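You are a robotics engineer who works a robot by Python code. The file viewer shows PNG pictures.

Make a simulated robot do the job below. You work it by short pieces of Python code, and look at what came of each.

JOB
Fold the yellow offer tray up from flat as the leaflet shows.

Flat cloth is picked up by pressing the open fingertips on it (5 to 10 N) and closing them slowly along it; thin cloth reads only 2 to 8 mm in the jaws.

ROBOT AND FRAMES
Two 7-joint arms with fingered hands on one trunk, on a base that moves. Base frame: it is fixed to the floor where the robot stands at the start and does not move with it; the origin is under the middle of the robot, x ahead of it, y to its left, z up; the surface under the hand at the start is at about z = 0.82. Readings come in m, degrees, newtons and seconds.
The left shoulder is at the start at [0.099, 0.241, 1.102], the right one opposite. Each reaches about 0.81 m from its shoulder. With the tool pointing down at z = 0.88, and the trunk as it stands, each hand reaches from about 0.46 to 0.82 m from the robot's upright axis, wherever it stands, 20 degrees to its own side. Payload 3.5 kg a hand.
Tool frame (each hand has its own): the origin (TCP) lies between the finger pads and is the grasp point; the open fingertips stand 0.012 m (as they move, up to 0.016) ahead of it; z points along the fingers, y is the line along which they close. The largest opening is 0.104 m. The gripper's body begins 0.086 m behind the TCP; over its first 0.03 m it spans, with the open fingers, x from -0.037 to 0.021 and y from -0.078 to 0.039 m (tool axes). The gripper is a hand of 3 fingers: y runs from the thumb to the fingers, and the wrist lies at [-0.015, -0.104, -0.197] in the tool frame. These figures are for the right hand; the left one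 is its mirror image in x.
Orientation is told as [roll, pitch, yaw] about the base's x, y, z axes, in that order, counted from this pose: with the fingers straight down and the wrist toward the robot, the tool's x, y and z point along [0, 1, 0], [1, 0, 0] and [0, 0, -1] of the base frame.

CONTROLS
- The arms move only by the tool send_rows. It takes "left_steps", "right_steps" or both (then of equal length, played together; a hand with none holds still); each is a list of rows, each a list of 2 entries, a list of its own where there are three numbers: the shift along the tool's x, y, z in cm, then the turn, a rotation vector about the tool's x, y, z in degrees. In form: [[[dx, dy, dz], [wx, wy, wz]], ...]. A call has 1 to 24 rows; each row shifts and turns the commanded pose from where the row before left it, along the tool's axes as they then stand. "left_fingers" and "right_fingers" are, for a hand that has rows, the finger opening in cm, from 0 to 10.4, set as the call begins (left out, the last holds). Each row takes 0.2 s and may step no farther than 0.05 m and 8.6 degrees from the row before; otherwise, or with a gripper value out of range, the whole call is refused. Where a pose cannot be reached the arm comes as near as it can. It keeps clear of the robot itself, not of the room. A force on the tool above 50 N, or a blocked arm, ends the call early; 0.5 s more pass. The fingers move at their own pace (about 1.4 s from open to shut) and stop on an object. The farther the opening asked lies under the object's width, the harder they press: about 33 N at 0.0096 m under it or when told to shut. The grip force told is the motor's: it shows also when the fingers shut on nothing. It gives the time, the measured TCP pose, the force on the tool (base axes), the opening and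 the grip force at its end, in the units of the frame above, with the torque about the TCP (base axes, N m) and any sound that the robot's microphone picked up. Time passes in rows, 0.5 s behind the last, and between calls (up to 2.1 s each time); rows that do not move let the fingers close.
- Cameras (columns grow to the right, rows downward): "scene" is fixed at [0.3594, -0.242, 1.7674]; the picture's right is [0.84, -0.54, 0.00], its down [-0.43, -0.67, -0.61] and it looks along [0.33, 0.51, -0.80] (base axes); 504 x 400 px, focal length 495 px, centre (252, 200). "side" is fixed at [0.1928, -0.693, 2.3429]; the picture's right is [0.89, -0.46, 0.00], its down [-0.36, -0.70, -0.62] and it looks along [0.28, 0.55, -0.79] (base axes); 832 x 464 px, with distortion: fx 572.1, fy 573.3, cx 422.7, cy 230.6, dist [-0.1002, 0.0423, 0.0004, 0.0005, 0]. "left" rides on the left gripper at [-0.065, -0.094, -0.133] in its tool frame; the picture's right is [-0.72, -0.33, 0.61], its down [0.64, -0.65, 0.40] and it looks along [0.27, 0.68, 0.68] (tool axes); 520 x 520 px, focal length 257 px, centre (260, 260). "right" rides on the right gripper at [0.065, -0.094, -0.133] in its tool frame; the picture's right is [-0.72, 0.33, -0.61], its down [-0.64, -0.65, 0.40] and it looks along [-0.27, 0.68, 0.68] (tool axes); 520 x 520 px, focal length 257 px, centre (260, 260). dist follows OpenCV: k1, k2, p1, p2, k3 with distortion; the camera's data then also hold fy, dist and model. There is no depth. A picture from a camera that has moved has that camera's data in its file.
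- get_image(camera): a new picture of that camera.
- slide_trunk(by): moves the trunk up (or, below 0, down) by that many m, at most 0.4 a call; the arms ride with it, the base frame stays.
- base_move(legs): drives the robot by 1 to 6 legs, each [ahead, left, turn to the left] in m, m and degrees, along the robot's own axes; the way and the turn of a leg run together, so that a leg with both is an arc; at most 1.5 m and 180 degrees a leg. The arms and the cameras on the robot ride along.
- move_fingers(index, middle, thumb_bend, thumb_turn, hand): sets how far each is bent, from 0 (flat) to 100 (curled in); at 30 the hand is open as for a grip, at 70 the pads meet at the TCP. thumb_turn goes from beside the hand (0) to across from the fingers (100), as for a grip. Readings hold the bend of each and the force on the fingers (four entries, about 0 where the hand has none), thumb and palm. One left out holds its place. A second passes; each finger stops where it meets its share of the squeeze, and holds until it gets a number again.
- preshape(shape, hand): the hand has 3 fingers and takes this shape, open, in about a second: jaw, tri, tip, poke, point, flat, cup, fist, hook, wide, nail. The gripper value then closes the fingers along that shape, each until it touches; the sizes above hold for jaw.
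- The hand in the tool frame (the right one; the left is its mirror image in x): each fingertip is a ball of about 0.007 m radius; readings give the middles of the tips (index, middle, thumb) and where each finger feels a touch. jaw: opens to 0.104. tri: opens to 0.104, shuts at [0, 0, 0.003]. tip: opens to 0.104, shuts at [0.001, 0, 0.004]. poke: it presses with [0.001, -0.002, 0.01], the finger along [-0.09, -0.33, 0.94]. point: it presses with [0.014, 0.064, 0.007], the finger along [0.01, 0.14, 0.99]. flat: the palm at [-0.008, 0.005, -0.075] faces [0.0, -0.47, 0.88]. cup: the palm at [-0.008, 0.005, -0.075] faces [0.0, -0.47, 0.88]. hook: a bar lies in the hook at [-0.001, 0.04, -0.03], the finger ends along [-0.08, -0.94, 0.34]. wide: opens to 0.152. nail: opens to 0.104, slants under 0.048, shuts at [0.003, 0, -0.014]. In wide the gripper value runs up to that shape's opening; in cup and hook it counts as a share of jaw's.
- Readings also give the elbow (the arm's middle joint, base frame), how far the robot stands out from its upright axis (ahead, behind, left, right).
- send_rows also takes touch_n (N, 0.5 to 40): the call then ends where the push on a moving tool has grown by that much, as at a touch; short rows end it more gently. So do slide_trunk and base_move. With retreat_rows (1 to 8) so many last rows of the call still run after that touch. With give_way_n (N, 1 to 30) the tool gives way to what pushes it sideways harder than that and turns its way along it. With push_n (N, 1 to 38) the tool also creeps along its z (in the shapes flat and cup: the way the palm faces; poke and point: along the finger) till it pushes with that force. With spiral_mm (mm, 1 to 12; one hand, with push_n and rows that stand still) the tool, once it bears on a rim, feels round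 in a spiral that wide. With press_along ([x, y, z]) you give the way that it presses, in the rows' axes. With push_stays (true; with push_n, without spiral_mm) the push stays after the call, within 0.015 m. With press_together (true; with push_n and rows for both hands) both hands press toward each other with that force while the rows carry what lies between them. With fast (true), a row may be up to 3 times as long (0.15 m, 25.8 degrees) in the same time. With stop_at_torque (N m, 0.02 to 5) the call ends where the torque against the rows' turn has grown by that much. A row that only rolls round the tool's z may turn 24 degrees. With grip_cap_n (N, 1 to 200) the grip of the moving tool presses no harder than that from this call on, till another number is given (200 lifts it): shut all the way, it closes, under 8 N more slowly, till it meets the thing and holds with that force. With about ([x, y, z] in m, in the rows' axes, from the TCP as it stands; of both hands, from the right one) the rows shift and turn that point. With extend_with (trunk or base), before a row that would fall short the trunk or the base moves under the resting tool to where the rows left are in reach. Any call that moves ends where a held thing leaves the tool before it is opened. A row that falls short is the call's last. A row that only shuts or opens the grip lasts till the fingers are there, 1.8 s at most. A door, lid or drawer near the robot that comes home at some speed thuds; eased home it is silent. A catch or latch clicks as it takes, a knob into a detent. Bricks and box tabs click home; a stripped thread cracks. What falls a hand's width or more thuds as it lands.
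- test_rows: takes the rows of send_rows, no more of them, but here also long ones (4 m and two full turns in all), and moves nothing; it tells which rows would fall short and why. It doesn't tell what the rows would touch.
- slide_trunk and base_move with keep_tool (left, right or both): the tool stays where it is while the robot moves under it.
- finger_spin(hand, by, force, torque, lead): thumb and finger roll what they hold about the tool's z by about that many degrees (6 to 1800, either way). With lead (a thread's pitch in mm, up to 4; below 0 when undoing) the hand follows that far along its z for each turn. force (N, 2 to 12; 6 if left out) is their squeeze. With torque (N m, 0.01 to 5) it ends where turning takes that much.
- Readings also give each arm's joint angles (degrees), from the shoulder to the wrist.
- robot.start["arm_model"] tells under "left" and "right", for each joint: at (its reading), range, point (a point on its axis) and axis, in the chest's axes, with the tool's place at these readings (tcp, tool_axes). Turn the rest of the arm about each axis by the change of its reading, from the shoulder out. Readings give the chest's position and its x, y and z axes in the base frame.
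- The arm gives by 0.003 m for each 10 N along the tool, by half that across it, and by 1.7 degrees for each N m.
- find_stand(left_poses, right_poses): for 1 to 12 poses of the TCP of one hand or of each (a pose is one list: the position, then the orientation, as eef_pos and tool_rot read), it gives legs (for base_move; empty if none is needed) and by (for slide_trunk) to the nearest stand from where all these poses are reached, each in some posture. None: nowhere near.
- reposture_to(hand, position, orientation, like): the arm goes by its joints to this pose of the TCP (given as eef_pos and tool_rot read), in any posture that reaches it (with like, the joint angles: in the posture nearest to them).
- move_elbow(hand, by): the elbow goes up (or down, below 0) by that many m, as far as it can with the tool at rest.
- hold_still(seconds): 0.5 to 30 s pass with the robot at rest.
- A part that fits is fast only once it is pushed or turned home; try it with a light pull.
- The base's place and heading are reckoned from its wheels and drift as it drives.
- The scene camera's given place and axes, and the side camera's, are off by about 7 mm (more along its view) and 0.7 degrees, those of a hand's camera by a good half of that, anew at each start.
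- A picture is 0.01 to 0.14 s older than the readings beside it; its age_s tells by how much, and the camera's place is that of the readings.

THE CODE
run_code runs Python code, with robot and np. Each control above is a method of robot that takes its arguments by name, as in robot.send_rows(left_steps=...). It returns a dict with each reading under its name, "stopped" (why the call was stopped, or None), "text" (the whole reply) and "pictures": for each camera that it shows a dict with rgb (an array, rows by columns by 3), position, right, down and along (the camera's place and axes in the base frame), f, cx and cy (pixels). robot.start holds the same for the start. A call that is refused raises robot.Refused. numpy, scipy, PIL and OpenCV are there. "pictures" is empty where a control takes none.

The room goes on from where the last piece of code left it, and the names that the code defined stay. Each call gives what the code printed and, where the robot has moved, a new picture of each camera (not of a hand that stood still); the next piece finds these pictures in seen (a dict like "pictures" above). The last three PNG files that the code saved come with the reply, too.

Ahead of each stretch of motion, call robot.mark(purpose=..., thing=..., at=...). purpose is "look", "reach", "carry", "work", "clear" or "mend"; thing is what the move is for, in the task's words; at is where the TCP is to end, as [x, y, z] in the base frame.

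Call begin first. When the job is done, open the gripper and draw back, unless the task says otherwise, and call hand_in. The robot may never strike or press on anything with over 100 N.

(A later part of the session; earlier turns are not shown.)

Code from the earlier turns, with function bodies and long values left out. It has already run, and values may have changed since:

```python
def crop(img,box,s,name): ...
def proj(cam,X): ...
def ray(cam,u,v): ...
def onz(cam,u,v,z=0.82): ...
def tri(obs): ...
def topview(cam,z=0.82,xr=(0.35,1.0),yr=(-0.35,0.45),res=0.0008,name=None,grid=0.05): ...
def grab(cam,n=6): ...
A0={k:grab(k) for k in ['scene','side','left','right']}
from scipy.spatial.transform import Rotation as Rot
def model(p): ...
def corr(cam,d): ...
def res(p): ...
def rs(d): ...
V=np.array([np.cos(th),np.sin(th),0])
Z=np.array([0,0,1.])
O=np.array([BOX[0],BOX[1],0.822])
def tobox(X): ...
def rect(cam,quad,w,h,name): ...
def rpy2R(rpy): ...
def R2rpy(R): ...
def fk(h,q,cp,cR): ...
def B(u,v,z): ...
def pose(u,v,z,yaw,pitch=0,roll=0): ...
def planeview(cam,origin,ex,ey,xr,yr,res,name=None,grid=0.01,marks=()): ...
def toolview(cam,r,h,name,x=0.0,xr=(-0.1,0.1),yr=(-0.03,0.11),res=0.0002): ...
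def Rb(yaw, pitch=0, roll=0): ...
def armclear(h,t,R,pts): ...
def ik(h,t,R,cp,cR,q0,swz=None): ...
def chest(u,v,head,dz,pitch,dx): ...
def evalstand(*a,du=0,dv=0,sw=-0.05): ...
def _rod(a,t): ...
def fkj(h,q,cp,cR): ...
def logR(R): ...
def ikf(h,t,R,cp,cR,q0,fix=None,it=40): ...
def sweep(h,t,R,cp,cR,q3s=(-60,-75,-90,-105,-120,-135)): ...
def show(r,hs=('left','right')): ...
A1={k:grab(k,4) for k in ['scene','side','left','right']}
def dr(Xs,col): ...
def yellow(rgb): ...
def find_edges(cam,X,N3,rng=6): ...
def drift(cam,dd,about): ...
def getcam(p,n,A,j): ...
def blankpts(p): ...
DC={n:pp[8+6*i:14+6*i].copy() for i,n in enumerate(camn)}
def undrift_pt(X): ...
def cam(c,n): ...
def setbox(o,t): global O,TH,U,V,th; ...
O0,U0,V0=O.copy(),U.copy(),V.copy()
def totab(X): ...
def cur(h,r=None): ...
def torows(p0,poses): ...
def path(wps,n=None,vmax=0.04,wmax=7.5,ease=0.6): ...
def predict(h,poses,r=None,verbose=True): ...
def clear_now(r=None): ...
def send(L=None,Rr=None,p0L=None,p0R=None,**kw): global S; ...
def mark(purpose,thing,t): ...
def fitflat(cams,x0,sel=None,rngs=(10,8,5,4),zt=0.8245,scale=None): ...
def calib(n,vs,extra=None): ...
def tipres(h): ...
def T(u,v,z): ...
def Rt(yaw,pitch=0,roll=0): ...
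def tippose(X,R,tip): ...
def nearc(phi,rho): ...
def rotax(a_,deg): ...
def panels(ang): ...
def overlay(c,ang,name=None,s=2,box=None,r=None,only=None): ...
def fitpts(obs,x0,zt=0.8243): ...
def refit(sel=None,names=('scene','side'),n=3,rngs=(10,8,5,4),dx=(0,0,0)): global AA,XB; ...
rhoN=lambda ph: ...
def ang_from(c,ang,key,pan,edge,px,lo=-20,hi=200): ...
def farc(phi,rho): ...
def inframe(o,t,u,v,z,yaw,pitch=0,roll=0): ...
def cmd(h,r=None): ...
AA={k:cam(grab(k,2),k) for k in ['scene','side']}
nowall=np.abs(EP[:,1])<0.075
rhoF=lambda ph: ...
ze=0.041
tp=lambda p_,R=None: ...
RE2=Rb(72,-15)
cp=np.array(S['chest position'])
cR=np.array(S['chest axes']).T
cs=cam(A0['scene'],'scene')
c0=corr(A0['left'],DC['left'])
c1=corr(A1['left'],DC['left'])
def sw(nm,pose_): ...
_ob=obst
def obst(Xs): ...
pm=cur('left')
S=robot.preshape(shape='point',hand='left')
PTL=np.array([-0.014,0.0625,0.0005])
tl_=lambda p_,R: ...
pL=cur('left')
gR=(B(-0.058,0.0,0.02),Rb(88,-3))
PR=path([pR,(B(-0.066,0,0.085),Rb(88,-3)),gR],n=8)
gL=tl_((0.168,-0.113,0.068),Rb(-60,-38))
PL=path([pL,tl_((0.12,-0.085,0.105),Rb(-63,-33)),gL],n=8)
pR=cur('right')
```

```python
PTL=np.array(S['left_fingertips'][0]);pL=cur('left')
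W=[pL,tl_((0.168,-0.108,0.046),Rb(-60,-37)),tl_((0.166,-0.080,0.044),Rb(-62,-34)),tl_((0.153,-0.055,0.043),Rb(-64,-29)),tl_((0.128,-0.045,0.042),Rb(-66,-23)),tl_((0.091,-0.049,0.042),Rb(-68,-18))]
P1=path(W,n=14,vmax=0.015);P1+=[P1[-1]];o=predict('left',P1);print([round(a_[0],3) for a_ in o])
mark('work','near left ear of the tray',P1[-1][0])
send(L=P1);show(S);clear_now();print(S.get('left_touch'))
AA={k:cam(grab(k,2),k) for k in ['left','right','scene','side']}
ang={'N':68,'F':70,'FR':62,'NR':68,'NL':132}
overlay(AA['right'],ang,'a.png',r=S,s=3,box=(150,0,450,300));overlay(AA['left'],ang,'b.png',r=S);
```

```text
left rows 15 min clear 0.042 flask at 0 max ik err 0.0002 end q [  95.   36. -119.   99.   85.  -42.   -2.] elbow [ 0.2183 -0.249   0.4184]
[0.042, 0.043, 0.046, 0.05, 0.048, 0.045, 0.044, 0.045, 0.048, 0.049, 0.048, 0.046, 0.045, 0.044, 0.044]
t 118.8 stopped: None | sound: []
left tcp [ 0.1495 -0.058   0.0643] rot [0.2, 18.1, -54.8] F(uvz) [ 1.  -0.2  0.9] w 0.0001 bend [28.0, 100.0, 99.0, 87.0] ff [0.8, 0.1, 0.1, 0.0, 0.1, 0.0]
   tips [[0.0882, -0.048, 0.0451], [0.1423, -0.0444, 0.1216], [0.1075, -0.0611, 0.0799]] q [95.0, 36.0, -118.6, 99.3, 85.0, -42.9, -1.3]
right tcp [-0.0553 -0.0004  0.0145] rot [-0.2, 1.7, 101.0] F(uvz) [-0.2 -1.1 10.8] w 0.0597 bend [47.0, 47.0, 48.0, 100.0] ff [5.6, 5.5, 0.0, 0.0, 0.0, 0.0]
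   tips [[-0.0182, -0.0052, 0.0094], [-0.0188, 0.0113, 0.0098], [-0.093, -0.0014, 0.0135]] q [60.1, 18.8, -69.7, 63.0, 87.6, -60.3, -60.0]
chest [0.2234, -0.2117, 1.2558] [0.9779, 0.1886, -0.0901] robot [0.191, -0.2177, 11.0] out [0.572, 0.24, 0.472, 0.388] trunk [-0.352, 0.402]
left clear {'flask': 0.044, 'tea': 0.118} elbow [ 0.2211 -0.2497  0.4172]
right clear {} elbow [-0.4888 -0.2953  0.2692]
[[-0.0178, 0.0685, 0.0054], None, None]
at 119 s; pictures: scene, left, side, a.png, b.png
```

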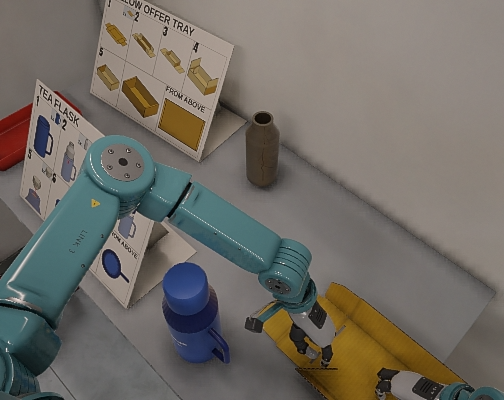

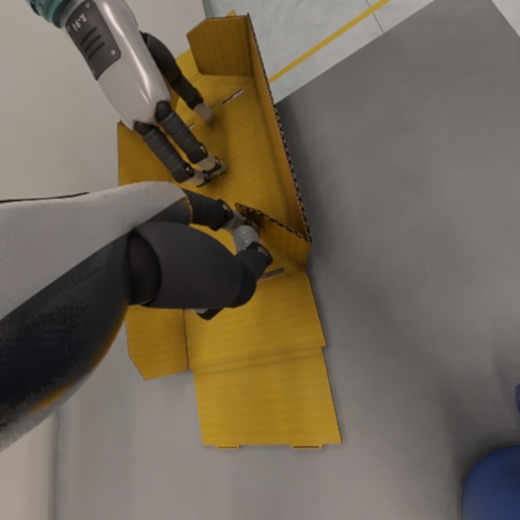

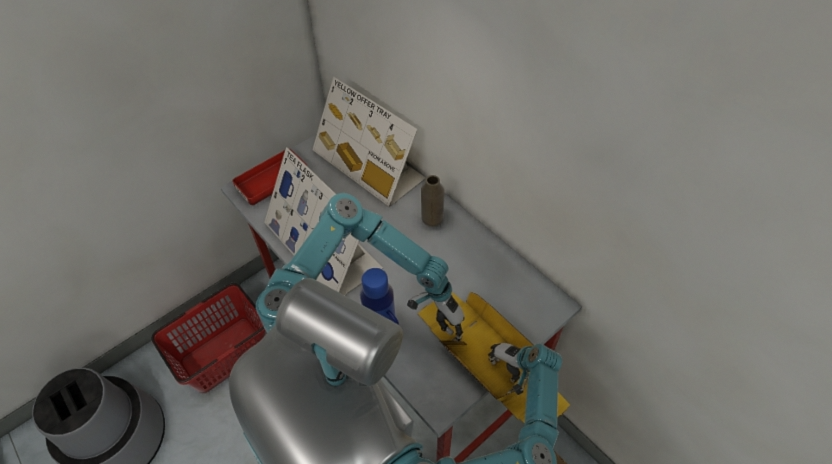

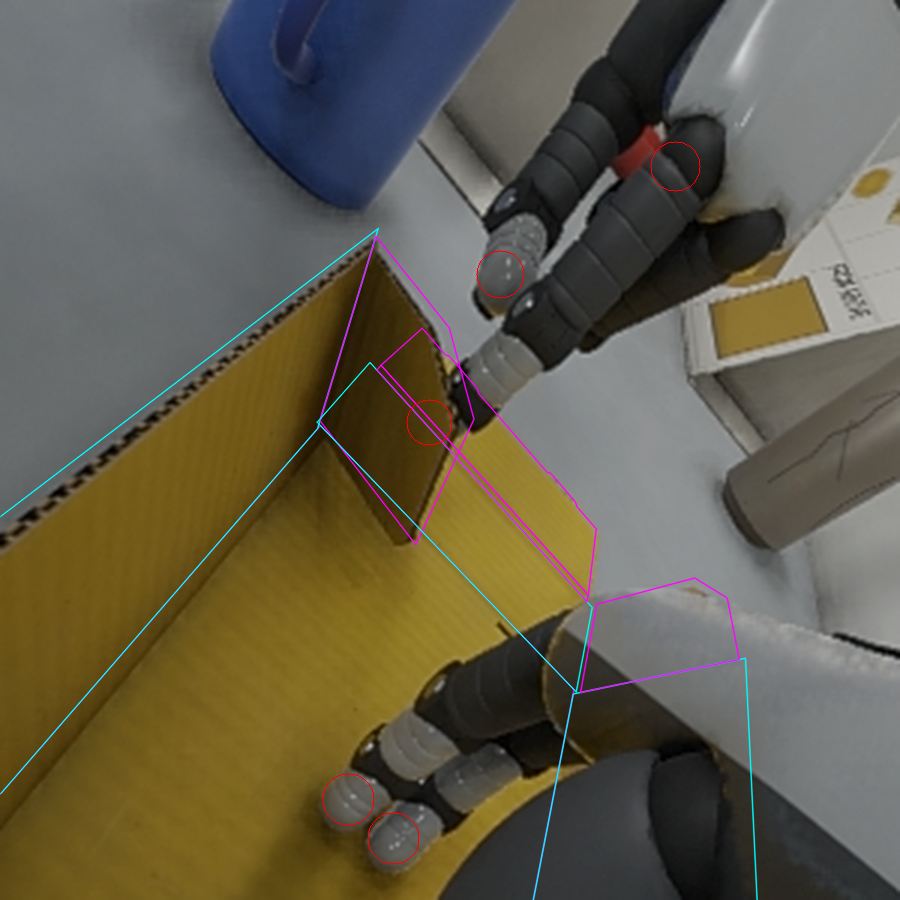

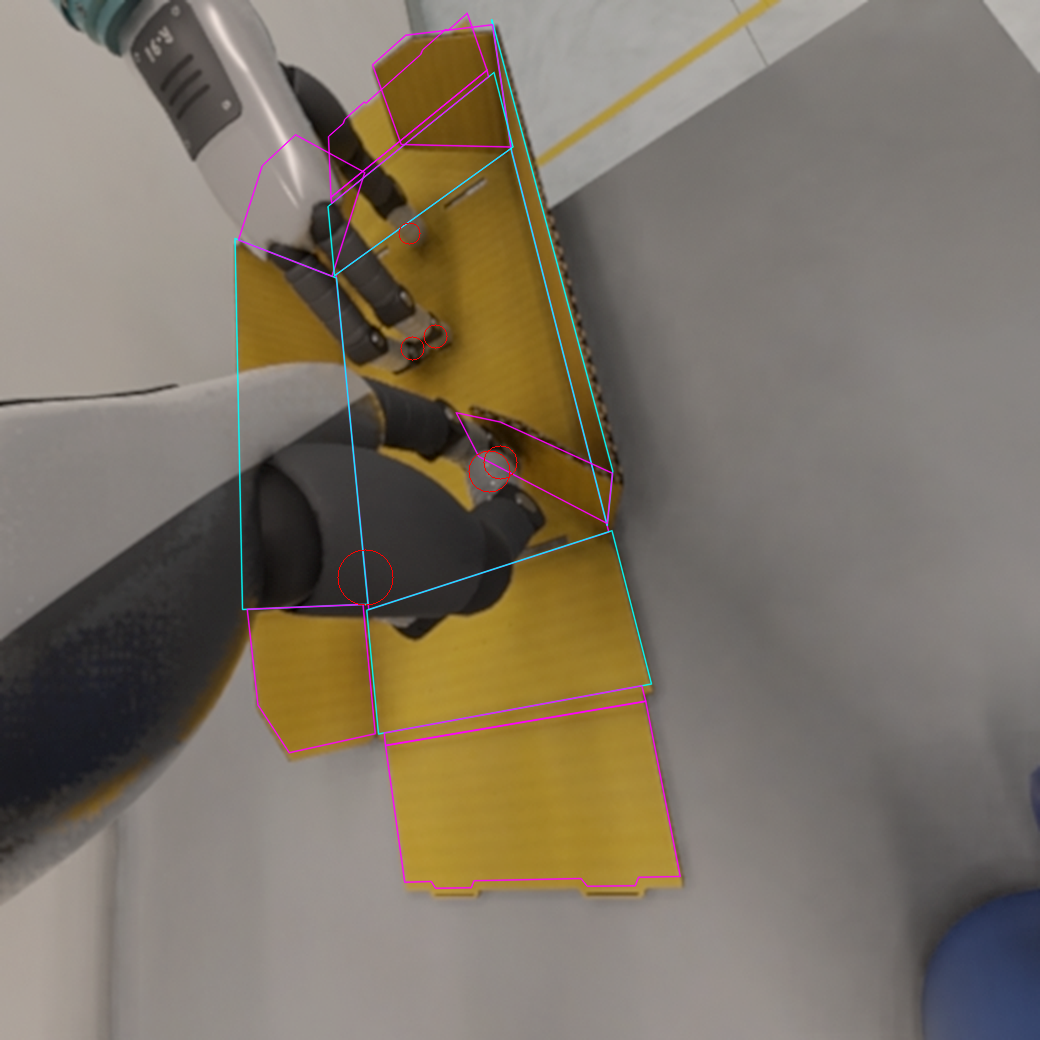

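```python
PTL=np.array([-0.0135,0.061,0.002]);pL=cur('left');RL1=Rb(-62,-19);RL2=Rb(-58,-20)
Wa=[pL,tl_((0.128,-0.036,0.043),Rb(-67,-18)),tl_((0.177,0.0,0.045),RL1),tl_((0.203,0.06,0.045),RL2),tl_((0.199,0.103,0.043),RL2),tl_((0.172,0.110,0.042),RL2)]
Wb=[Wa[-1],tl_((0.164,0.098,0.042),RL2),tl_((0.161,0.076,0.042),RL2),tl_((0.150,0.053,0.042),RL1),tl_((0.127,0.044,0.042),RL1),tl_((0.091,0.049,0.042),Rb(-66,-18))]
P1=path(Wa,n=11,vmax=0.025,ease=0.4)+path(Wb,n=12,vmax=0.015,ease=0.4);P1+=[P1[-1]];o=predict('left',P1);print([round(a_[0],3) for a_ in o]);print(robot.test_rows(left_steps=torows(pL,P1))['text'])
assert min(a_[0] for a_ in o)>0.025 and max(a_[2] for a_ in o)<0.002
mark('work','far left ear of the tray',P1[-1][0])
send(L=P1);show(S);clear_now();print(S.get('left_touch'))
AA={k:cam(grab(k,2),k) for k in ['left','right','scene','side']}
ang={'N':68,'F':70,'FR':62,'NR':68,'NL':68,'FL':132}
overlay(AA['scene'],ang,'a.png',s=4,box=(240,260,504,400));overlay(AA['left'],ang,'b.png',r=S);
```

```text
left rows 24 min clear 0.023 flask at 3 max ik err 0.0002 end q [  91.   26. -113.   70.  104.  -47.  -25.] elbow [ 0.1702 -0.2289  0.3981]
[0.041, 0.037, 0.028, 0.023, 0.029, 0.045, 0.065, 0.079, 0.077, 0.074, 0.072, 0.073, 0.074, 0.076, 0.075, 0.073, 0.071, 0.071, 0.07, 0.07, 0.07, 0.07, 0.07, 0.07]
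every row is in reach
left fingertips at the last pose, as now bent (base frame): [[0.719, -0.025, 0.864], [0.709, 0.029, 0.941], [0.702, -0.009, 0.899]]
Traceback (most recent call last):
  File "code62", line 6, in <module>
    assert min(a_[0] for a_ in o)>0.025 and max(a_[2] for a_ in o)<0.002
           ^^^^^^^^^^^^^^^^^^^^^^^^^^^^^^^^^^^^^^^^^^^^^^^^^^^^^^^^^^^^^
AssertionError
at 119 s; pictures: scene, side
```

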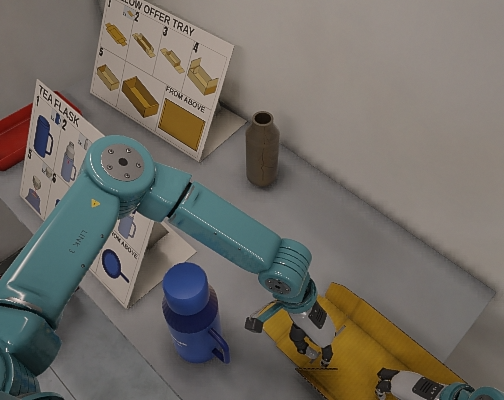

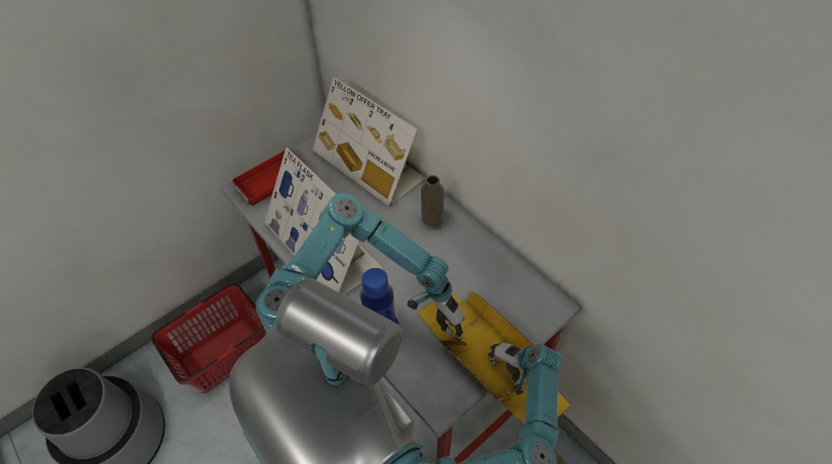

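```python
Wa=[pL,tl_((0.124,-0.028,0.044),Rb(-72,-23)),tl_((0.172,0.012,0.046),Rb(-70,-25)),tl_((0.203,0.064,0.045),Rb(-62,-22)),tl_((0.199,0.103,0.043),RL2),tl_((0.172,0.110,0.042),RL2)]
P1=path(Wa,n=11,vmax=0.025,ease=0.4)+path(Wb,n=12,vmax=0.015,ease=0.4);P1+=[P1[-1]];o=predict('left',P1);print([round(a_[0],3) for a_ in o])
assert min(a_[0] for a_ in o)>0.03 and max(a_[2] for a_ in o)<0.002
mark('work','far left ear of the tray',P1[-1][0])
send(L=P1);show(S);clear_now();print(S.get('left_touch'))
AA={k:cam(grab(k,2),k) for k in ['left','right','scene','side']}
ang={'N':68,'F':70,'FR':62,'NR':68,'NL':68,'FL':132}
overlay(AA['scene'],ang,'a.png',s=4,box=(240,260,504,400));overlay(AA['left'],ang,'b.png',r=S);
```

```text
left rows 24 min clear 0.051 flask at 0 max ik err 0.0002 end q [  91.   26. -113.   70.  104.  -47.  -25.] elbow [ 0.1702 -0.2289  0.3982]
[0.051, 0.055, 0.053, 0.051, 0.055, 0.063, 0.075, 0.081, 0.077, 0.074, 0.072, 0.073, 0.074, 0.076, 0.075, 0.073, 0.071, 0.071, 0.07, 0.07, 0.07, 0.07, 0.07, 0.07]
t 124.6 stopped: None | sound: []
left tcp [0.1478 0.0406 0.0623] rot [0.3, 18.1, -52.9] F(uvz) [-0.1 -0.3  0.2] w 0.0001 bend [29.0, 100.0, 99.0, 87.0] ff [0.7, 0.1, 0.0, 0.0, 0.0, 0.0]
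   tips [[0.0887, 0.0524, 0.0414], [0.141, 0.0544, 0.1196], [0.1057, 0.0389, 0.0779]] q [89.4, 25.1, -112.0, 68.6, 102.7, -47.9, -25.1]
right tcp [-0.0551  0.0001  0.0146] rot [-0.3, 1.6, 101.0] F(uvz) [ 1.2 -0.4 13.3] w 0.0596 bend [47.0, 47.0, 48.0, 100.0] ff [8.6, 4.0, 0.0, 0.1, 0.0, 0.0]
   tips [[-0.018, -0.0047, 0.0095], [-0.0186, 0.0118, 0.01], [-0.0928, -0.0009, 0.0136]] q [59.9, 18.6, -69.7, 62.4, 87.7, -60.1, -60.4]
chest [0.2236, -0.2124, 1.2565] [0.978, 0.1886, -0.089] robot [0.191, -0.2177, 11.0] out [0.596, 0.24, 0.42, 0.387] trunk [-0.352, 0.402]
left clear {'flask': 0.068} elbow [ 0.1668 -0.2284  0.3937]
right clear {} elbow [-0.4858 -0.2965  0.2717]
[[-0.01, 0.0698, -0.0001], None, None]
at 125 s; pictures: scene, left, side, a.png, b.png
```

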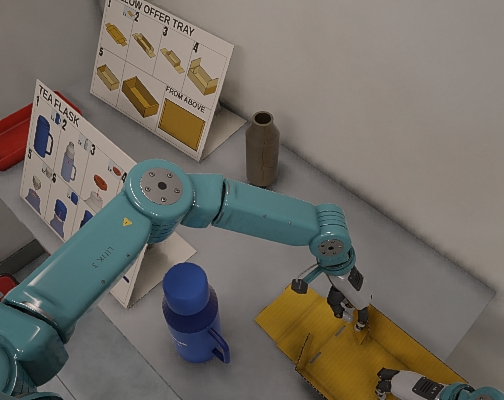

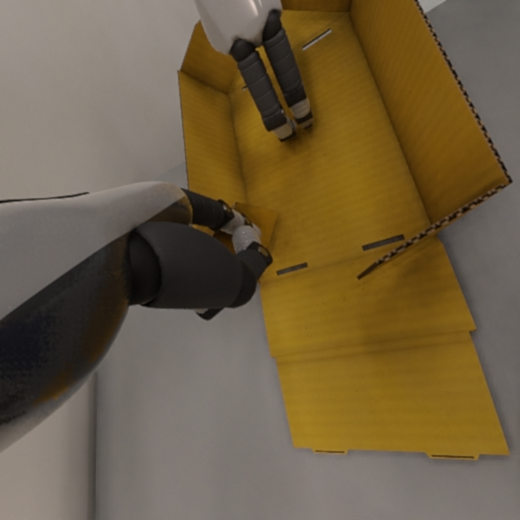

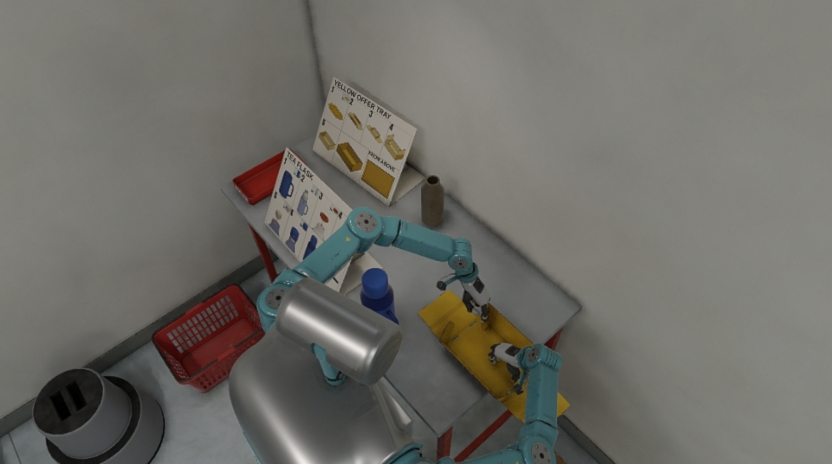

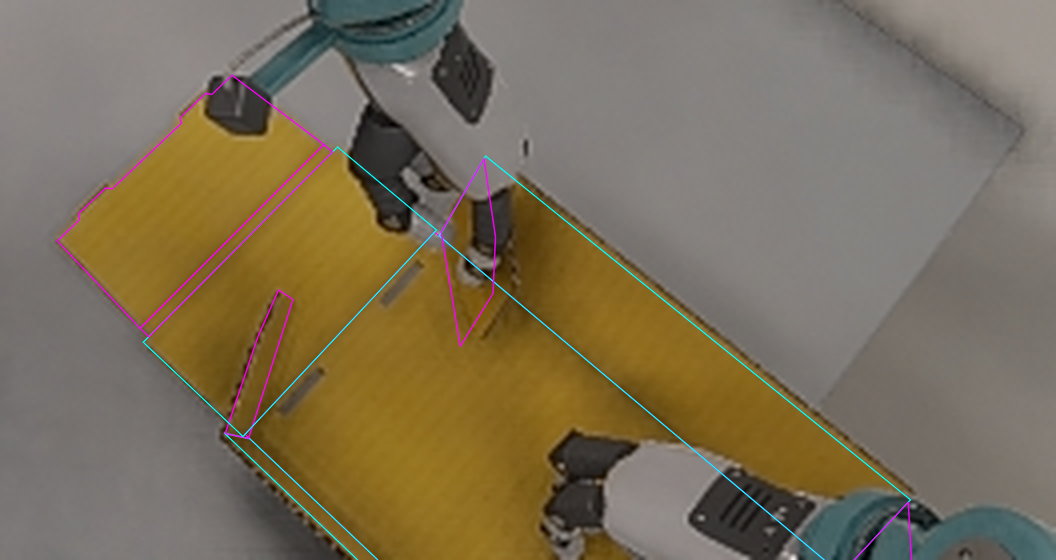

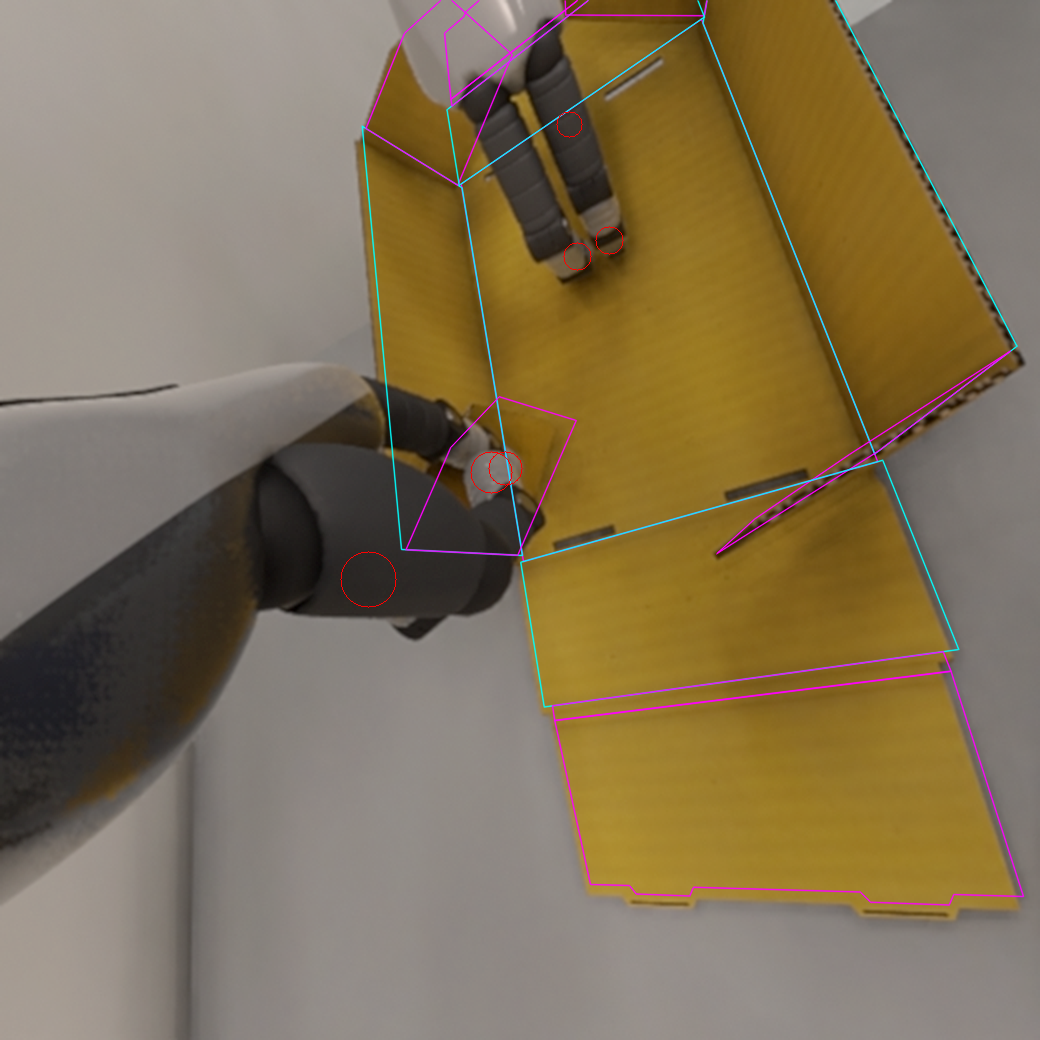

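```python
THL=np.array([0,-0.0386,0.0033])
UE=-0.2525-totab(O)[0];print('edge u',UE)
def tiltX(X,tau):
    piv=B(UE,0,0);M=Rot.from_rotvec(V*np.radians(tau)).as_matrix();return piv+M@(X-piv)
print(tobox(tiltX(B(0.25,0,0),15)))
pL=cur('left')
w1=tl_((0.128,0.036,0.046),Rb(-69,-16));w2=tl_((0.158,0.022,0.075),Rb(-76,-10));g=(B(0.215,0.01,0.115),Rb(-88,8))
P1=path([pL,w1,w2,g],n=9);o=predict('left',P1)
def flapc(phi,rho,tau=0,v=0.005,s=1): a_=np.radians(phi);return tiltX(B(s*(0.1185+rho*np.cos(a_)),v,0.002+rho*np.sin(a_)),tau)
RF0=Rb(-92,20)
seq=[tippose(flapc(-8,0.148,15),RF0,THL),tippose(flapc(-9,0.125,15),RF0,THL),tippose(flapc(15,0.12,8),RF0,THL),tippose(flapc(40,0.115,0),Rb(-92,16),THL),tippose(flapc(65,0.113,0),Rb(-92,12),THL),tippose(flapc(85,0.113,0),Rb(-92,8),THL)]
P2=path([g]+seq,n=18);o=predict('left',P1+P2)
for a_,p_ in zip(o[8::2],(P1+P2)[8::2]): print(round(a_[0],3),a_[1],np.round(a_[3]),totab(a_[4]),tobox(p_[0]))
```

```text
edge u -0.0681
[ 0.2392 -0.      0.0823]
left rows 9 min clear 0.035 tea at 8 max ik err 0.0001 end q [ 80.  49. -93.  76. 130. -56. -78.] elbow [ 0.2732 -0.2926  0.3749]
left rows 27 min clear -0.010 tea at 14 max ik err 0.0002 end q [ 84.  35. -97.  78. 126. -48. -67.] elbow [ 0.2132 -0.2503  0.3797]
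0.035 tea [ 80.  49. -93.  76. 130. -56. -78.] [ 0.2732 -0.2926  0.3749] [0.215 0.01  0.115]
0.02 tea [ 77.  49. -91.  73. 133. -58. -84.] [ 0.2738 -0.296   0.3648] [0.2197 0.0077 0.1057]
0.004 tea [ 74.  48. -89.  69. 137. -60. -90.] [ 0.2718 -0.2981  0.3531] [0.2225 0.0055 0.096 ]
-0.01 tea [ 70.  47. -86.  64. 142. -64. -97.] [ 0.2656 -0.2982  0.3391] [0.2234 0.0039 0.0865]
0.002 tea [ 69.  44. -86.  63. 142. -62. -98.] [ 0.256  -0.2933  0.332 ] [0.2004 0.0038 0.0797]
0.027 tea [ 73.  44. -89.  69. 138. -57. -90.] [ 0.2521 -0.2855  0.3431] [0.1735 0.0037 0.0898]
0.041 flask [ 77.  42. -92.  74. 134. -53. -82.] [ 0.2447 -0.2757  0.3554] [0.1475 0.0037 0.1031]
0.055 flask [ 80.  40. -94.  77. 131. -51. -76.] [ 0.2362 -0.2665  0.3672] [0.1258 0.0037 0.1167]
0.059 flask [ 83.  38. -96.  78. 128. -50. -71.] [ 0.2249 -0.2578  0.3744] [0.1069 0.0037 0.1213]
0.062 flask [ 84.  35. -97.  78. 126. -48. -67.] [ 0.2132 -0.2503  0.3797] [0.0906 0.0037 0.1232]
at 125 s; pictures: none, as the robot has not moved
```

```python
cp=np.array(S['chest position']);cR=np.array(S['chest axes']).T
for tau in(15,20):
  for yaw,pit,vv in((-92,20,0.005),(-105,20,0.005),(-105,12,0.005),(-92,12,0.005),(-92,12,0.035),(-105,12,0.03),(-92,5,0.02),(-115,12,0.0)):
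    sw('tau %d yaw %d pit %d v %.3f'%(tau,yaw,pit,vv),tippose(flapc(-8,0.146,tau,vv),Rb(yaw,pit),THL))
```

```text
tau 15 yaw -92 pit 20 v 0.005 [(-0.011, 't', 'q3 -90 q4 62 q5 146'), (-0.005, 't', 'q3 -105 q4 62 q5 158')]
tau 15 yaw -105 pit 20 v 0.005 [(0.008, 't', 'q3 -90 q4 50 q5 144'), (0.014, 't', 'q3 -105 q4 50 q5 156')]
tau 15 yaw -105 pit 12 v 0.005 [(0.02, 't', 'q3 -90 q4 59 q5 135'), (0.028, 't', 'q3 -105 q4 59 q5 147'), (0.037, 't', 'q3 -120 q4 59 q5 160')]
tau 15 yaw -92 pit 12 v 0.005 [(0.007, 't', 'q3 -90 q4 68 q5 135'), (0.014, 't', 'q3 -105 q4 68 q5 147'), (0.023, 't', 'q3 -120 q4 68 q5 160')]
tau 15 yaw -92 pit 12 v 0.035 [(0.019, 't', 'q3 -90 q4 55 q5 137'), (0.027, 't', 'q3 -105 q4 55 q5 150'), (0.037, 't', 'q3 -120 q4 55 q5 164')]
tau 15 yaw -105 pit 12 v 0.030 [(0.032, 't', 'q3 -90 q4 46 q5 136'), (0.038, 't', 'q3 -105 q4 45 q5 149'), (0.047, 't', 'q3 -120 q4 45 q5 162')]
tau 15 yaw -92 pit 5 v 0.020 [(0.028, 't', 'q3 -90 q4 65 q5 127'), (0.036, 't', 'q3 -105 q4 65 q5 139'), (0.046, 't', 'q3 -120 q4 65 q5 152'), (0.054, 't', 'q3 -130 q4 65 q5 163')]
tau 15 yaw -115 pit 12 v 0.000 [(0.028, 't', 'q3 -90 q4 54 q5 134'), (0.035, 't', 'q3 -105 q4 54 q5 145'), (0.046, 't', 'q3 -120 q4 54 q5 158')]
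tau 20 yaw -92 pit 20 v 0.005 [(0.002, 't', 'q3 -90 q4 67 q5 145'), (0.011, 't', 'q3 -105 q4 67 q5 156')]
tau 20 yaw -105 pit 20 v 0.005 [(0.018, 't', 'q3 -90 q4 56 q5 144'), (0.026, 't', 'q3 -105 q4 56 q5 155')]
tau 20 yaw -105 pit 12 v 0.005 [(0.032, 't', 'q3 -90 q4 63 q5 135'), (0.041, 't', 'q3 -105 q4 63 q5 146'), (0.052, 't', 'q3 -120 q4 63 q5 159')]
tau 20 yaw -92 pit 12 v 0.005 [(0.021, 't', 'q3 -90 q4 72 q5 134'), (0.03, 't', 'q3 -105 q4 72 q5 145'), (0.041, 't', 'q3 -120 q4 72 q5 158')]
tau 20 yaw -92 pit 12 v 0.035 [(0.031, 't', 'q3 -90 q4 60 q5 136'), (0.041, 't', 'q3 -105 q4 60 q5 149'), (0.051, 't', 'q3 -120 q4 60 q5 162')]
tau 20 yaw -105 pit 12 v 0.030 [(0.041, 't', 'q3 -90 q4 51 q5 136'), (0.05, 't', 'q3 -105 q4 52 q5 148'), (0.061, 't', 'q3 -120 q4 51 q5 161')]
tau 20 yaw -92 pit 5 v 0.020 [(0.041, 't', 'q3 -90 q4 69 q5 126'), (0.051, 't', 'q3 -105 q4 69 q5 137'), (0.062, 't', 'q3 -120 q4 69 q5 151'), (0.064, 'f', 'q3 -130 q4 70 q5 161')]
tau 20 yaw -115 pit 12 v 0.000 [(0.038, 't', 'q3 -90 q4 59 q5 134'), (0.048, 't', 'q3 -105 q4 59 q5 145'), (0.061, 't', 'q3 -120 q4 59 q5 157')]
at 125 s; pictures: none, as the robot has not moved
```

```python
pL=cur('left')
w1=tl_((0.128,0.036,0.046),Rb(-69,-16));w2=tl_((0.156,0.022,0.08),Rb(-78,-10));g=(B(0.205,0.012,0.135),Rb(-96,6))
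P1=path([pL,w1,w2,g],n=9);o=predict('left',P1)
RF0=Rb(-100,13)
gL=tippose(B(0.254,0.012,0.097),RF0,THL)
mark('reach','left end wall of the tray',gL[0])
send(L=P1);clear_now();print(S['left_joint angles'])
S=robot.preshape(shape='jaw',hand='left')
pL=cur('left');P2=path([pL,gL],n=4);o=predict('left',P2);show(S,['left'])
```

```text
left rows 9 min clear 0.052 flask at 3 max ik err 0.0001 end q [ 84.  45. -93.  72. 129. -64. -81.] elbow [ 0.2563 -0.2764  0.3851]
left clear {'flask': 0.07, 'tea': 0.059} elbow [ 0.2583 -0.2732  0.386 ]
right clear {} elbow [-0.4858 -0.2965  0.2717]
[83.5, 44.4, -93.1, 71.2, 130.0, -64.4, -82.1]
left rows 4 min clear 0.026 tea at 3 max ik err 0.0000 end q [ 77.  43. -90.  63. 136. -70. -95.] elbow [ 0.2516 -0.2791  0.3595]
t 127.7 stopped: None | sound: []
left tcp [0.2052 0.0126 0.1331] rot [-0.1, -6.3, -83.2] F(uvz) [ 0.1  0.2 -0.6] w 0.098 bend [32.0, 33.0, 32.0, 100.0] ff [0.0, 0.0, 0.0, 0.0, 0.0, 0.1]
   tips [[0.1503, 0.0009, 0.1358], [0.149, 0.0176, 0.134], [0.2595, 0.018, 0.1236]] q [83.5, 44.4, -93.2, 71.2, 129.9, -64.4, -82.0]
chest [0.2237, -0.2123, 1.2564] [0.978, 0.1886, -0.0892] robot [0.191, -0.2177, 11.0] out [0.579, 0.24, 0.494, 0.387] trunk [-0.352, 0.402]
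at 128 s; pictures: scene, left, side
```

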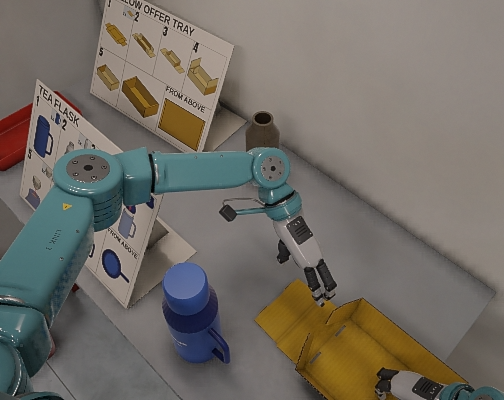

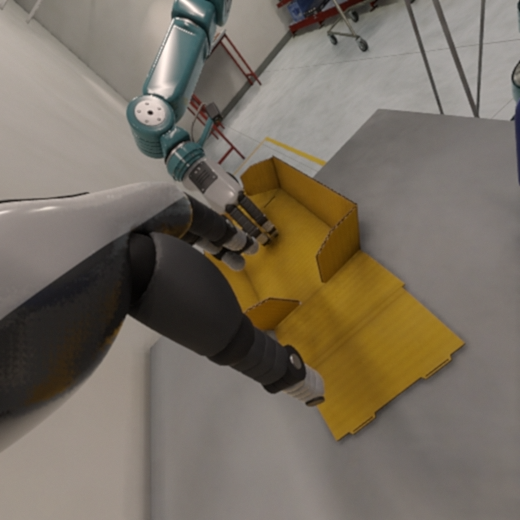

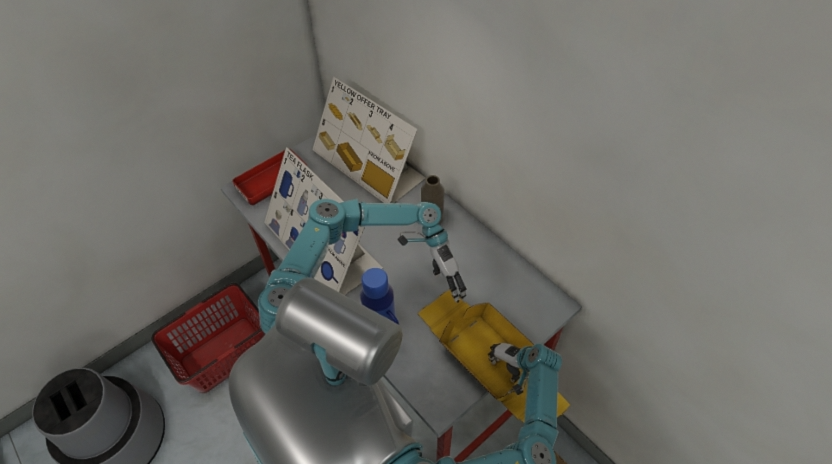

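```python
S=robot.move_elbow(hand='left',by=0.03);print(S['left_joint angles'])
pL=cur('left');P2=path([pL,gL],n=4);o=predict('left',P2)
send(L=P2,left_fingers=6.0);show(S);clear_now()
pR=cur('right');piv=B(UE,0,0)
def rotpose(p_,piv,deg):
    M=Rot.from_rotvec(V*np.radians(deg)).as_matrix();return (piv+M@(p_[0]-piv),M@p_[1])
fc=pR[0]+pR[1]@np.array([0,0.037,0.012])
R_level=rotpose(pR,fc,2.4)
print(tobox(R_level[0]+R_level[1]@np.array(S['right_fingertips'][2])))
PR=[R_level]+[rotpose(R_level,piv,a_) for a_ in(1.5,4,7,10.5,14,17,19,20)]
mark('work','yellow offer tray',PR[-1][0])
send(Rr=PR,push_n=11,push_stays=True);show(S);print(S.get('right_touch'))
```

```text
[91.7, 43.3, -107.7, 71.3, 140.8, -59.8, -87.2]
left rows 4 min clear 0.034 tea at 3 max ik err 0.0000 end q [  84.   43. -103.   63.  147.  -67. -100.] elbow [ 0.2495 -0.2718  0.3812]
t 131.9 stopped: None | sound: []
left tcp [0.2181 0.0055 0.108 ] rot [0.2, -12.9, -87.0] F(uvz) [-0.4 -0.1  0.9] w 0.0599 bend [47.0, 46.0, 47.0, 99.0] ff [0.0, 0.0, 0.0, 0.0, 0.0, 0.1]
   tips [[0.1824, -0.0069, 0.1121], [0.1787, 0.0095, 0.1124], [0.2534, 0.0112, 0.0959]] q [82.8, 43.5, -100.3, 63.6, 144.2, -66.9, -98.6]
right tcp [-0.055  -0.0002  0.0142] rot [-0.4, 1.6, 101.0] F(uvz) [ 1.6  1.3 11.5] w 0.0599 bend [46.0, 47.0, 48.0, 100.0] ff [4.4, 6.7, 0.1, 0.0, 0.0, 0.0]
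   tips [[-0.0167, -0.0046, 0.0089], [-0.019, 0.012, 0.0094], [-0.0926, -0.0012, 0.0132]] q [60.0, 18.7, -69.7, 62.7, 87.5, -60.1, -60.2]
chest [0.2229, -0.2122, 1.2564] [0.9779, 0.1886, -0.0897] robot [0.191, -0.2177, 11.0] out [0.578, 0.24, 0.493, 0.387] trunk [-0.352, 0.402]
left clear {'flask': 0.072, 'tea': 0.031} elbow [ 0.2512 -0.2744  0.3762]
right clear {} elbow [-0.4881 -0.2976  0.2725]
[-0.093  -0.0012  0.01  ]
t 134.1 stopped: None | sound: []
left tcp [0.2178 0.0056 0.1082] rot [0.2, -12.8, -87.0] F(uvz) [ 0.4 -0.6 -0.4] w 0.0599 bend [47.0, 47.0, 47.0, 99.0] ff [0.0, 0.0, 0.0, 0.0, 0.0, 0.0]
   tips [[0.1821, -0.0069, 0.1122], [0.1784, 0.0095, 0.1125], [0.2531, 0.0112, 0.0962]] q [82.8, 43.4, -100.3, 63.6, 144.2, -66.9, -98.5]
right tcp [-0.0631 -0.0004  0.0154] rot [0.6, -19.8, 100.8] F(uvz) [-0.5 -0.5 10.6] w 0.0598 bend [47.0, 46.0, 48.0, 100.0] ff [0.0, 4.0, 0.1, 0.1, 6.7, 0.0]
   tips [[-0.0261, -0.0047, 0.0238], [-0.0259, 0.012, 0.0239], [-0.0978, -0.0015, 0.0007]] q [51.1, 20.0, -54.8, 53.8, 106.4, -62.7, -86.0]
chest [0.2228, -0.2124, 1.2564] [0.9779, 0.1886, -0.0897] robot [0.191, -0.2177, 11.0] out [0.578, 0.24, 0.493, 0.398] trunk [-0.352, 0.402]
[None, [-0.0081, 0.0369, 0.0117], [0.0038, -0.0422, 0.0112]]
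at 134 s; pictures: scene, right, left, side
```

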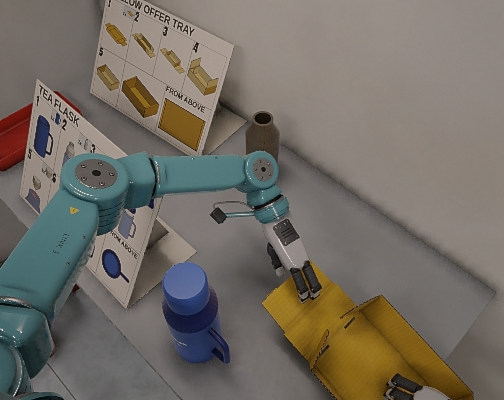

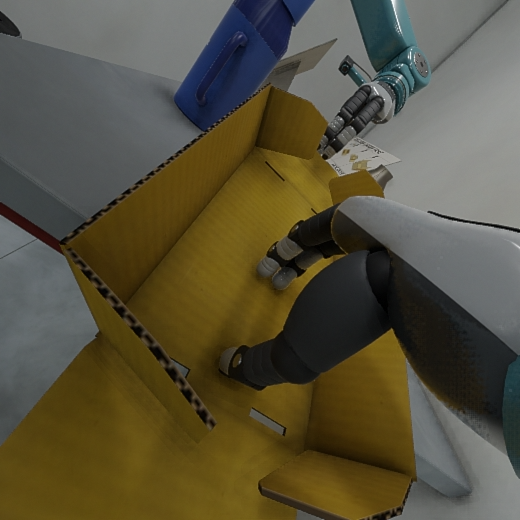

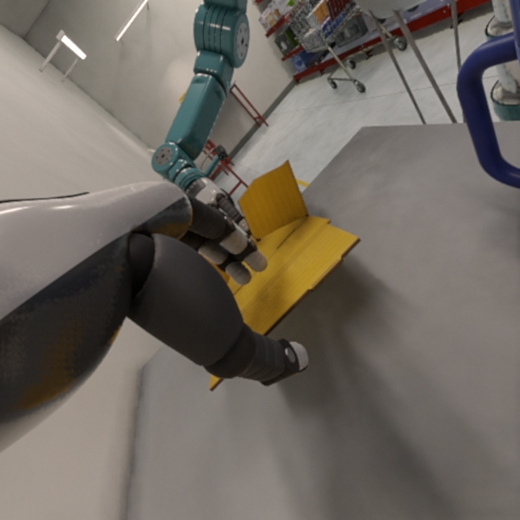

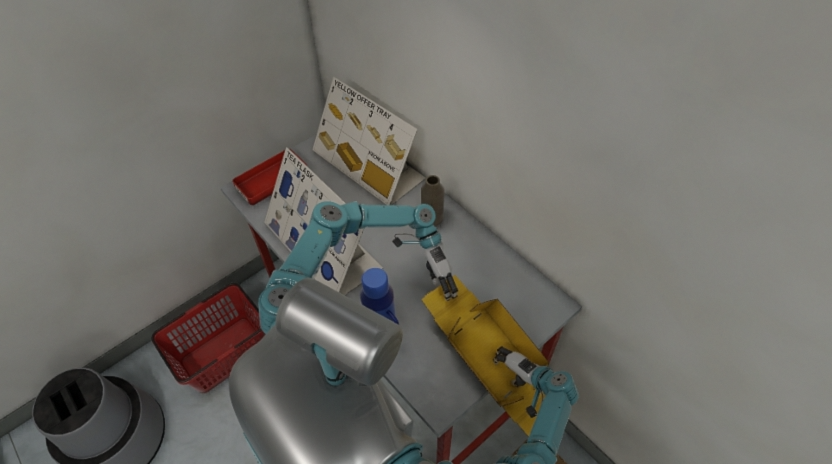

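```python
AA={k:cam(grab(k,3),k) for k in ['left','right','scene','side']}
X,e=tri([(AA['left'],360,239),(AA['scene'],261.5,304),(AA['side'],422.5,299.5)]);print(tobox(X),e)
X,e=tri([(AA['left'],209,389),(AA['side'],459,276)]);print(tobox(X),e)
_panels=panels;TAU=18.5
def panels(ang):
    P_=_panels(ang);t_=ang.get('tau',0)
    return {k:np.array([tiltX(x_,t_) for x_ in v_]) for k,v_ in P_.items()} if t_ else P_
ang={'N':68,'F':70,'FR':62,'NR':68,'NL':68,'FL':70,'tau':TAU}
overlay(AA['scene'],ang,'a.png',s=4,box=(240,240,504,400));overlay(AA['left'],ang,'b.png',r=S,s=4,box=(150,140,410,400));
```

```text
[ 0.2309 -0.0629  0.101 ] [array([-2. ,  0.8]), array([ 0.5, -0.4]), array([-0.7,  0.4])]
[0.2242 0.0779 0.0953] [array([ 0.3, -0.2]), array([ 0., -0.])]
at 134 s; pictures: a.png, b.png
```

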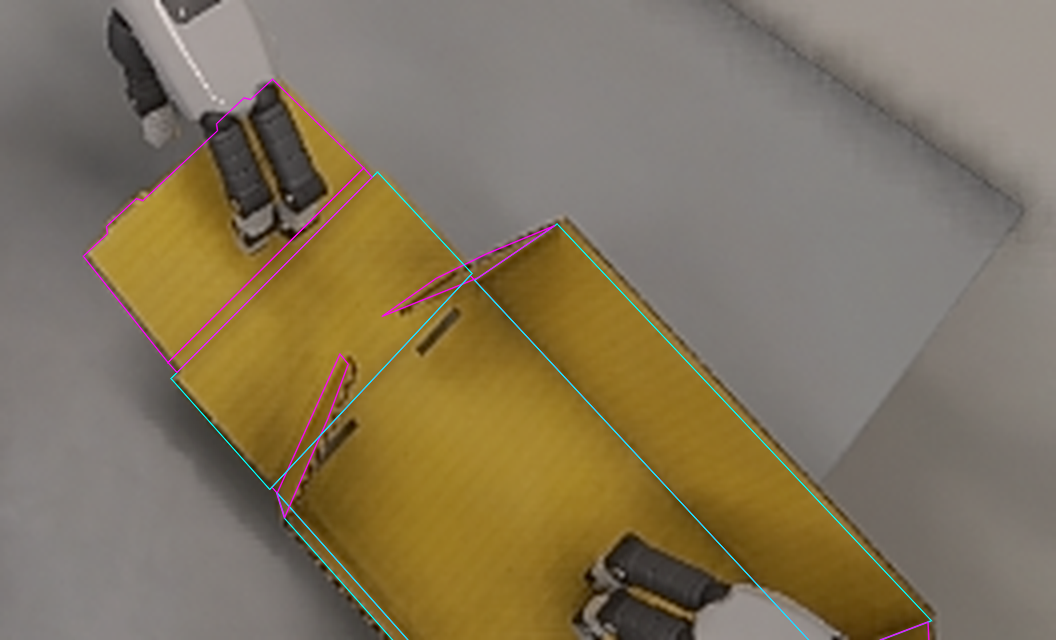

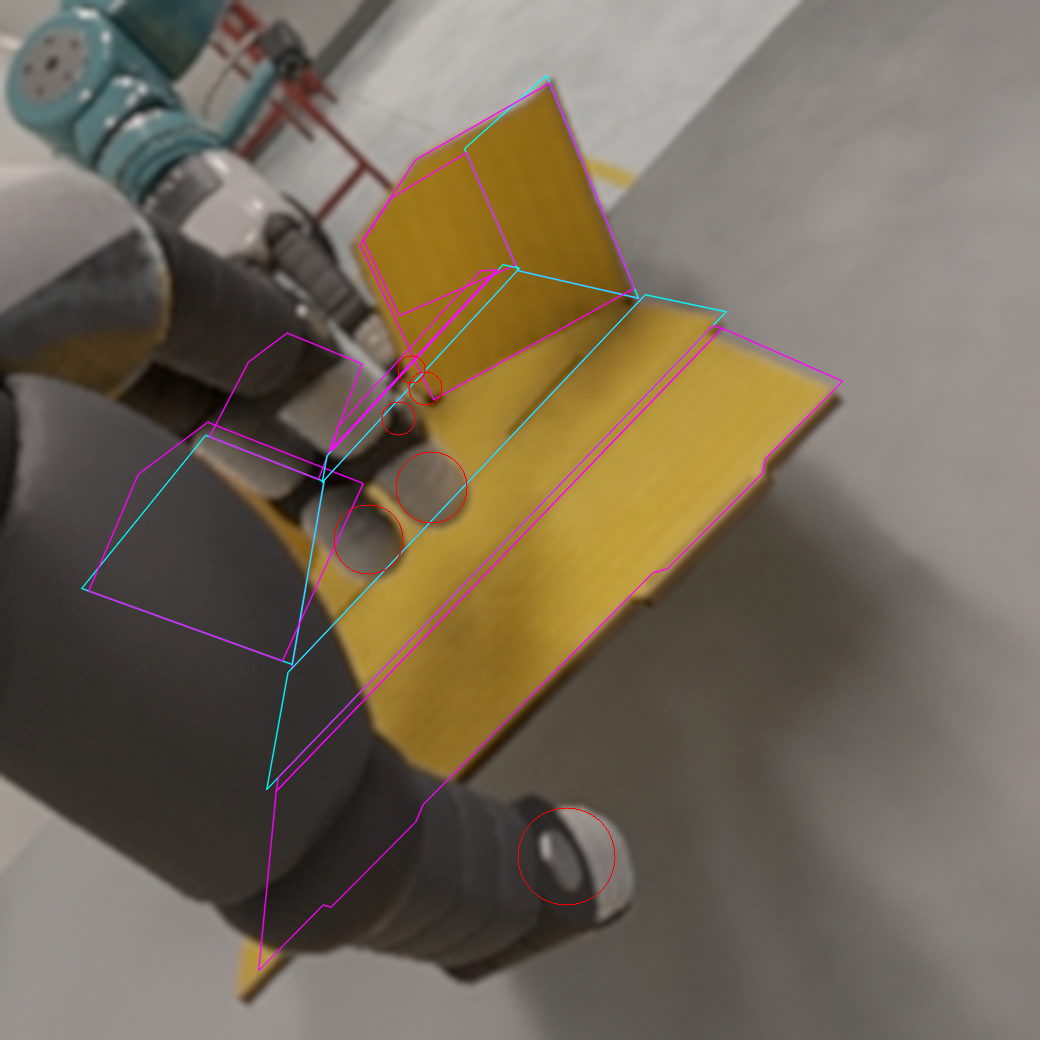

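```python
pR=cmd('right');pL=cur('left')
sched=[(-7.5,0.143,18),(-8,0.133,18),(-7.5,0.125,18),(-4,0.121,17.3),(2,0.118,15),(9,0.116,12),(17,0.115,8.5),(25,0.114,5),(32,0.113,2),(38,0.113,0),(43,0.113,0)]
PL=[tippose(flapc(ph,rho,tau,0.012),Rb(np.interp(tau,[0,18],[-94,-100]),13),THL) for ph,rho,tau in sched]
PR=[rotpose(pR,piv,(tau-18)*20/18) for _,_,tau in sched]
PR[-1]=rotpose(PR[-2],fc,-2.0)
o=predict('left',PL);print([round(a_[0],3) for a_ in o]);print([list(tobox(p_[0]+p_[1]@THL)) for p_ in PL])
mark('work','left end wall of the tray',PL[-1][0])
send(L=PL,Rr=PR,p0R=pR);show(S);clear_now();print(S.get('left_touch'),S.get('right_touch'))
```

```text
left rows 11 min clear 0.030 tea at 0 max ik err 0.0001 end q [  81.   40. -101.   68.  144.  -55.  -91.] elbow [ 0.2365 -0.2672  0.3677]
[0.03, 0.033, 0.037, 0.039, 0.04, 0.039, 0.039, 0.038, 0.039, 0.041, 0.046]
[[0.2494, 0.012, 0.0856], [0.2397, 0.012, 0.0827], [0.2317, 0.012, 0.0823], [0.2272, 0.012, 0.0852], [0.2245, 0.012, 0.0847], [0.2223, 0.012, 0.0823], [0.22, 0.012, 0.0791], [0.2163, 0.012, 0.0753], [0.212, 0.012, 0.0717], [0.2075, 0.012, 0.0716], [0.2011, 0.012, 0.0791]]
t 136.8 stopped: None | sound: []
left tcp [0.1642 0.0088 0.0912] rot [0.0, -13.1, -81.0] F(uvz) [ 0.7  0.4 -1.1] w 0.0596 bend [47.0, 47.0, 47.0, 100.0] ff [0.0, 0.0, 0.0, 0.0, 1.0, 0.0]
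   tips [[0.1274, 0.0001, 0.0955], [0.1268, 0.0172, 0.095], [0.1998, 0.0107, 0.079]] q [80.2, 40.4, -99.2, 68.4, 141.7, -55.3, -90.4]
right tcp [-0.0585 -0.001   0.0136] rot [-0.2, 1.6, 101.0] F(uvz) [-1.8 -0.5 11.5] w 0.059 bend [49.0, 48.0, 46.0, 100.0] ff [9.2, 2.2, 0.0, 0.0, 0.1, 0.0]
   tips [[-0.0237, -0.0052, 0.0074], [-0.0234, 0.0113, 0.0087], [-0.0961, -0.002, 0.0126]] q [59.1, 18.8, -67.9, 62.7, 86.5, -61.2, -60.5]
chest [0.2229, -0.2124, 1.2564] [0.978, 0.1886, -0.0897] robot [0.191, -0.2177, 11.0] out [0.572, 0.24, 0.481, 0.389] trunk [-0.352, 0.402]
left clear {'flask': 0.044, 'tea': 0.044} elbow [ 0.2387 -0.2674  0.3612]
right clear {} elbow [-0.4888 -0.2988  0.2674]
[None, None, [0.0006, -0.0318, -0.006]] [[0.0098, 0.0367, 0.0124], [-0.0077, 0.0354, 0.0122], None]
at 137 s; pictures: scene, right, left, side
```

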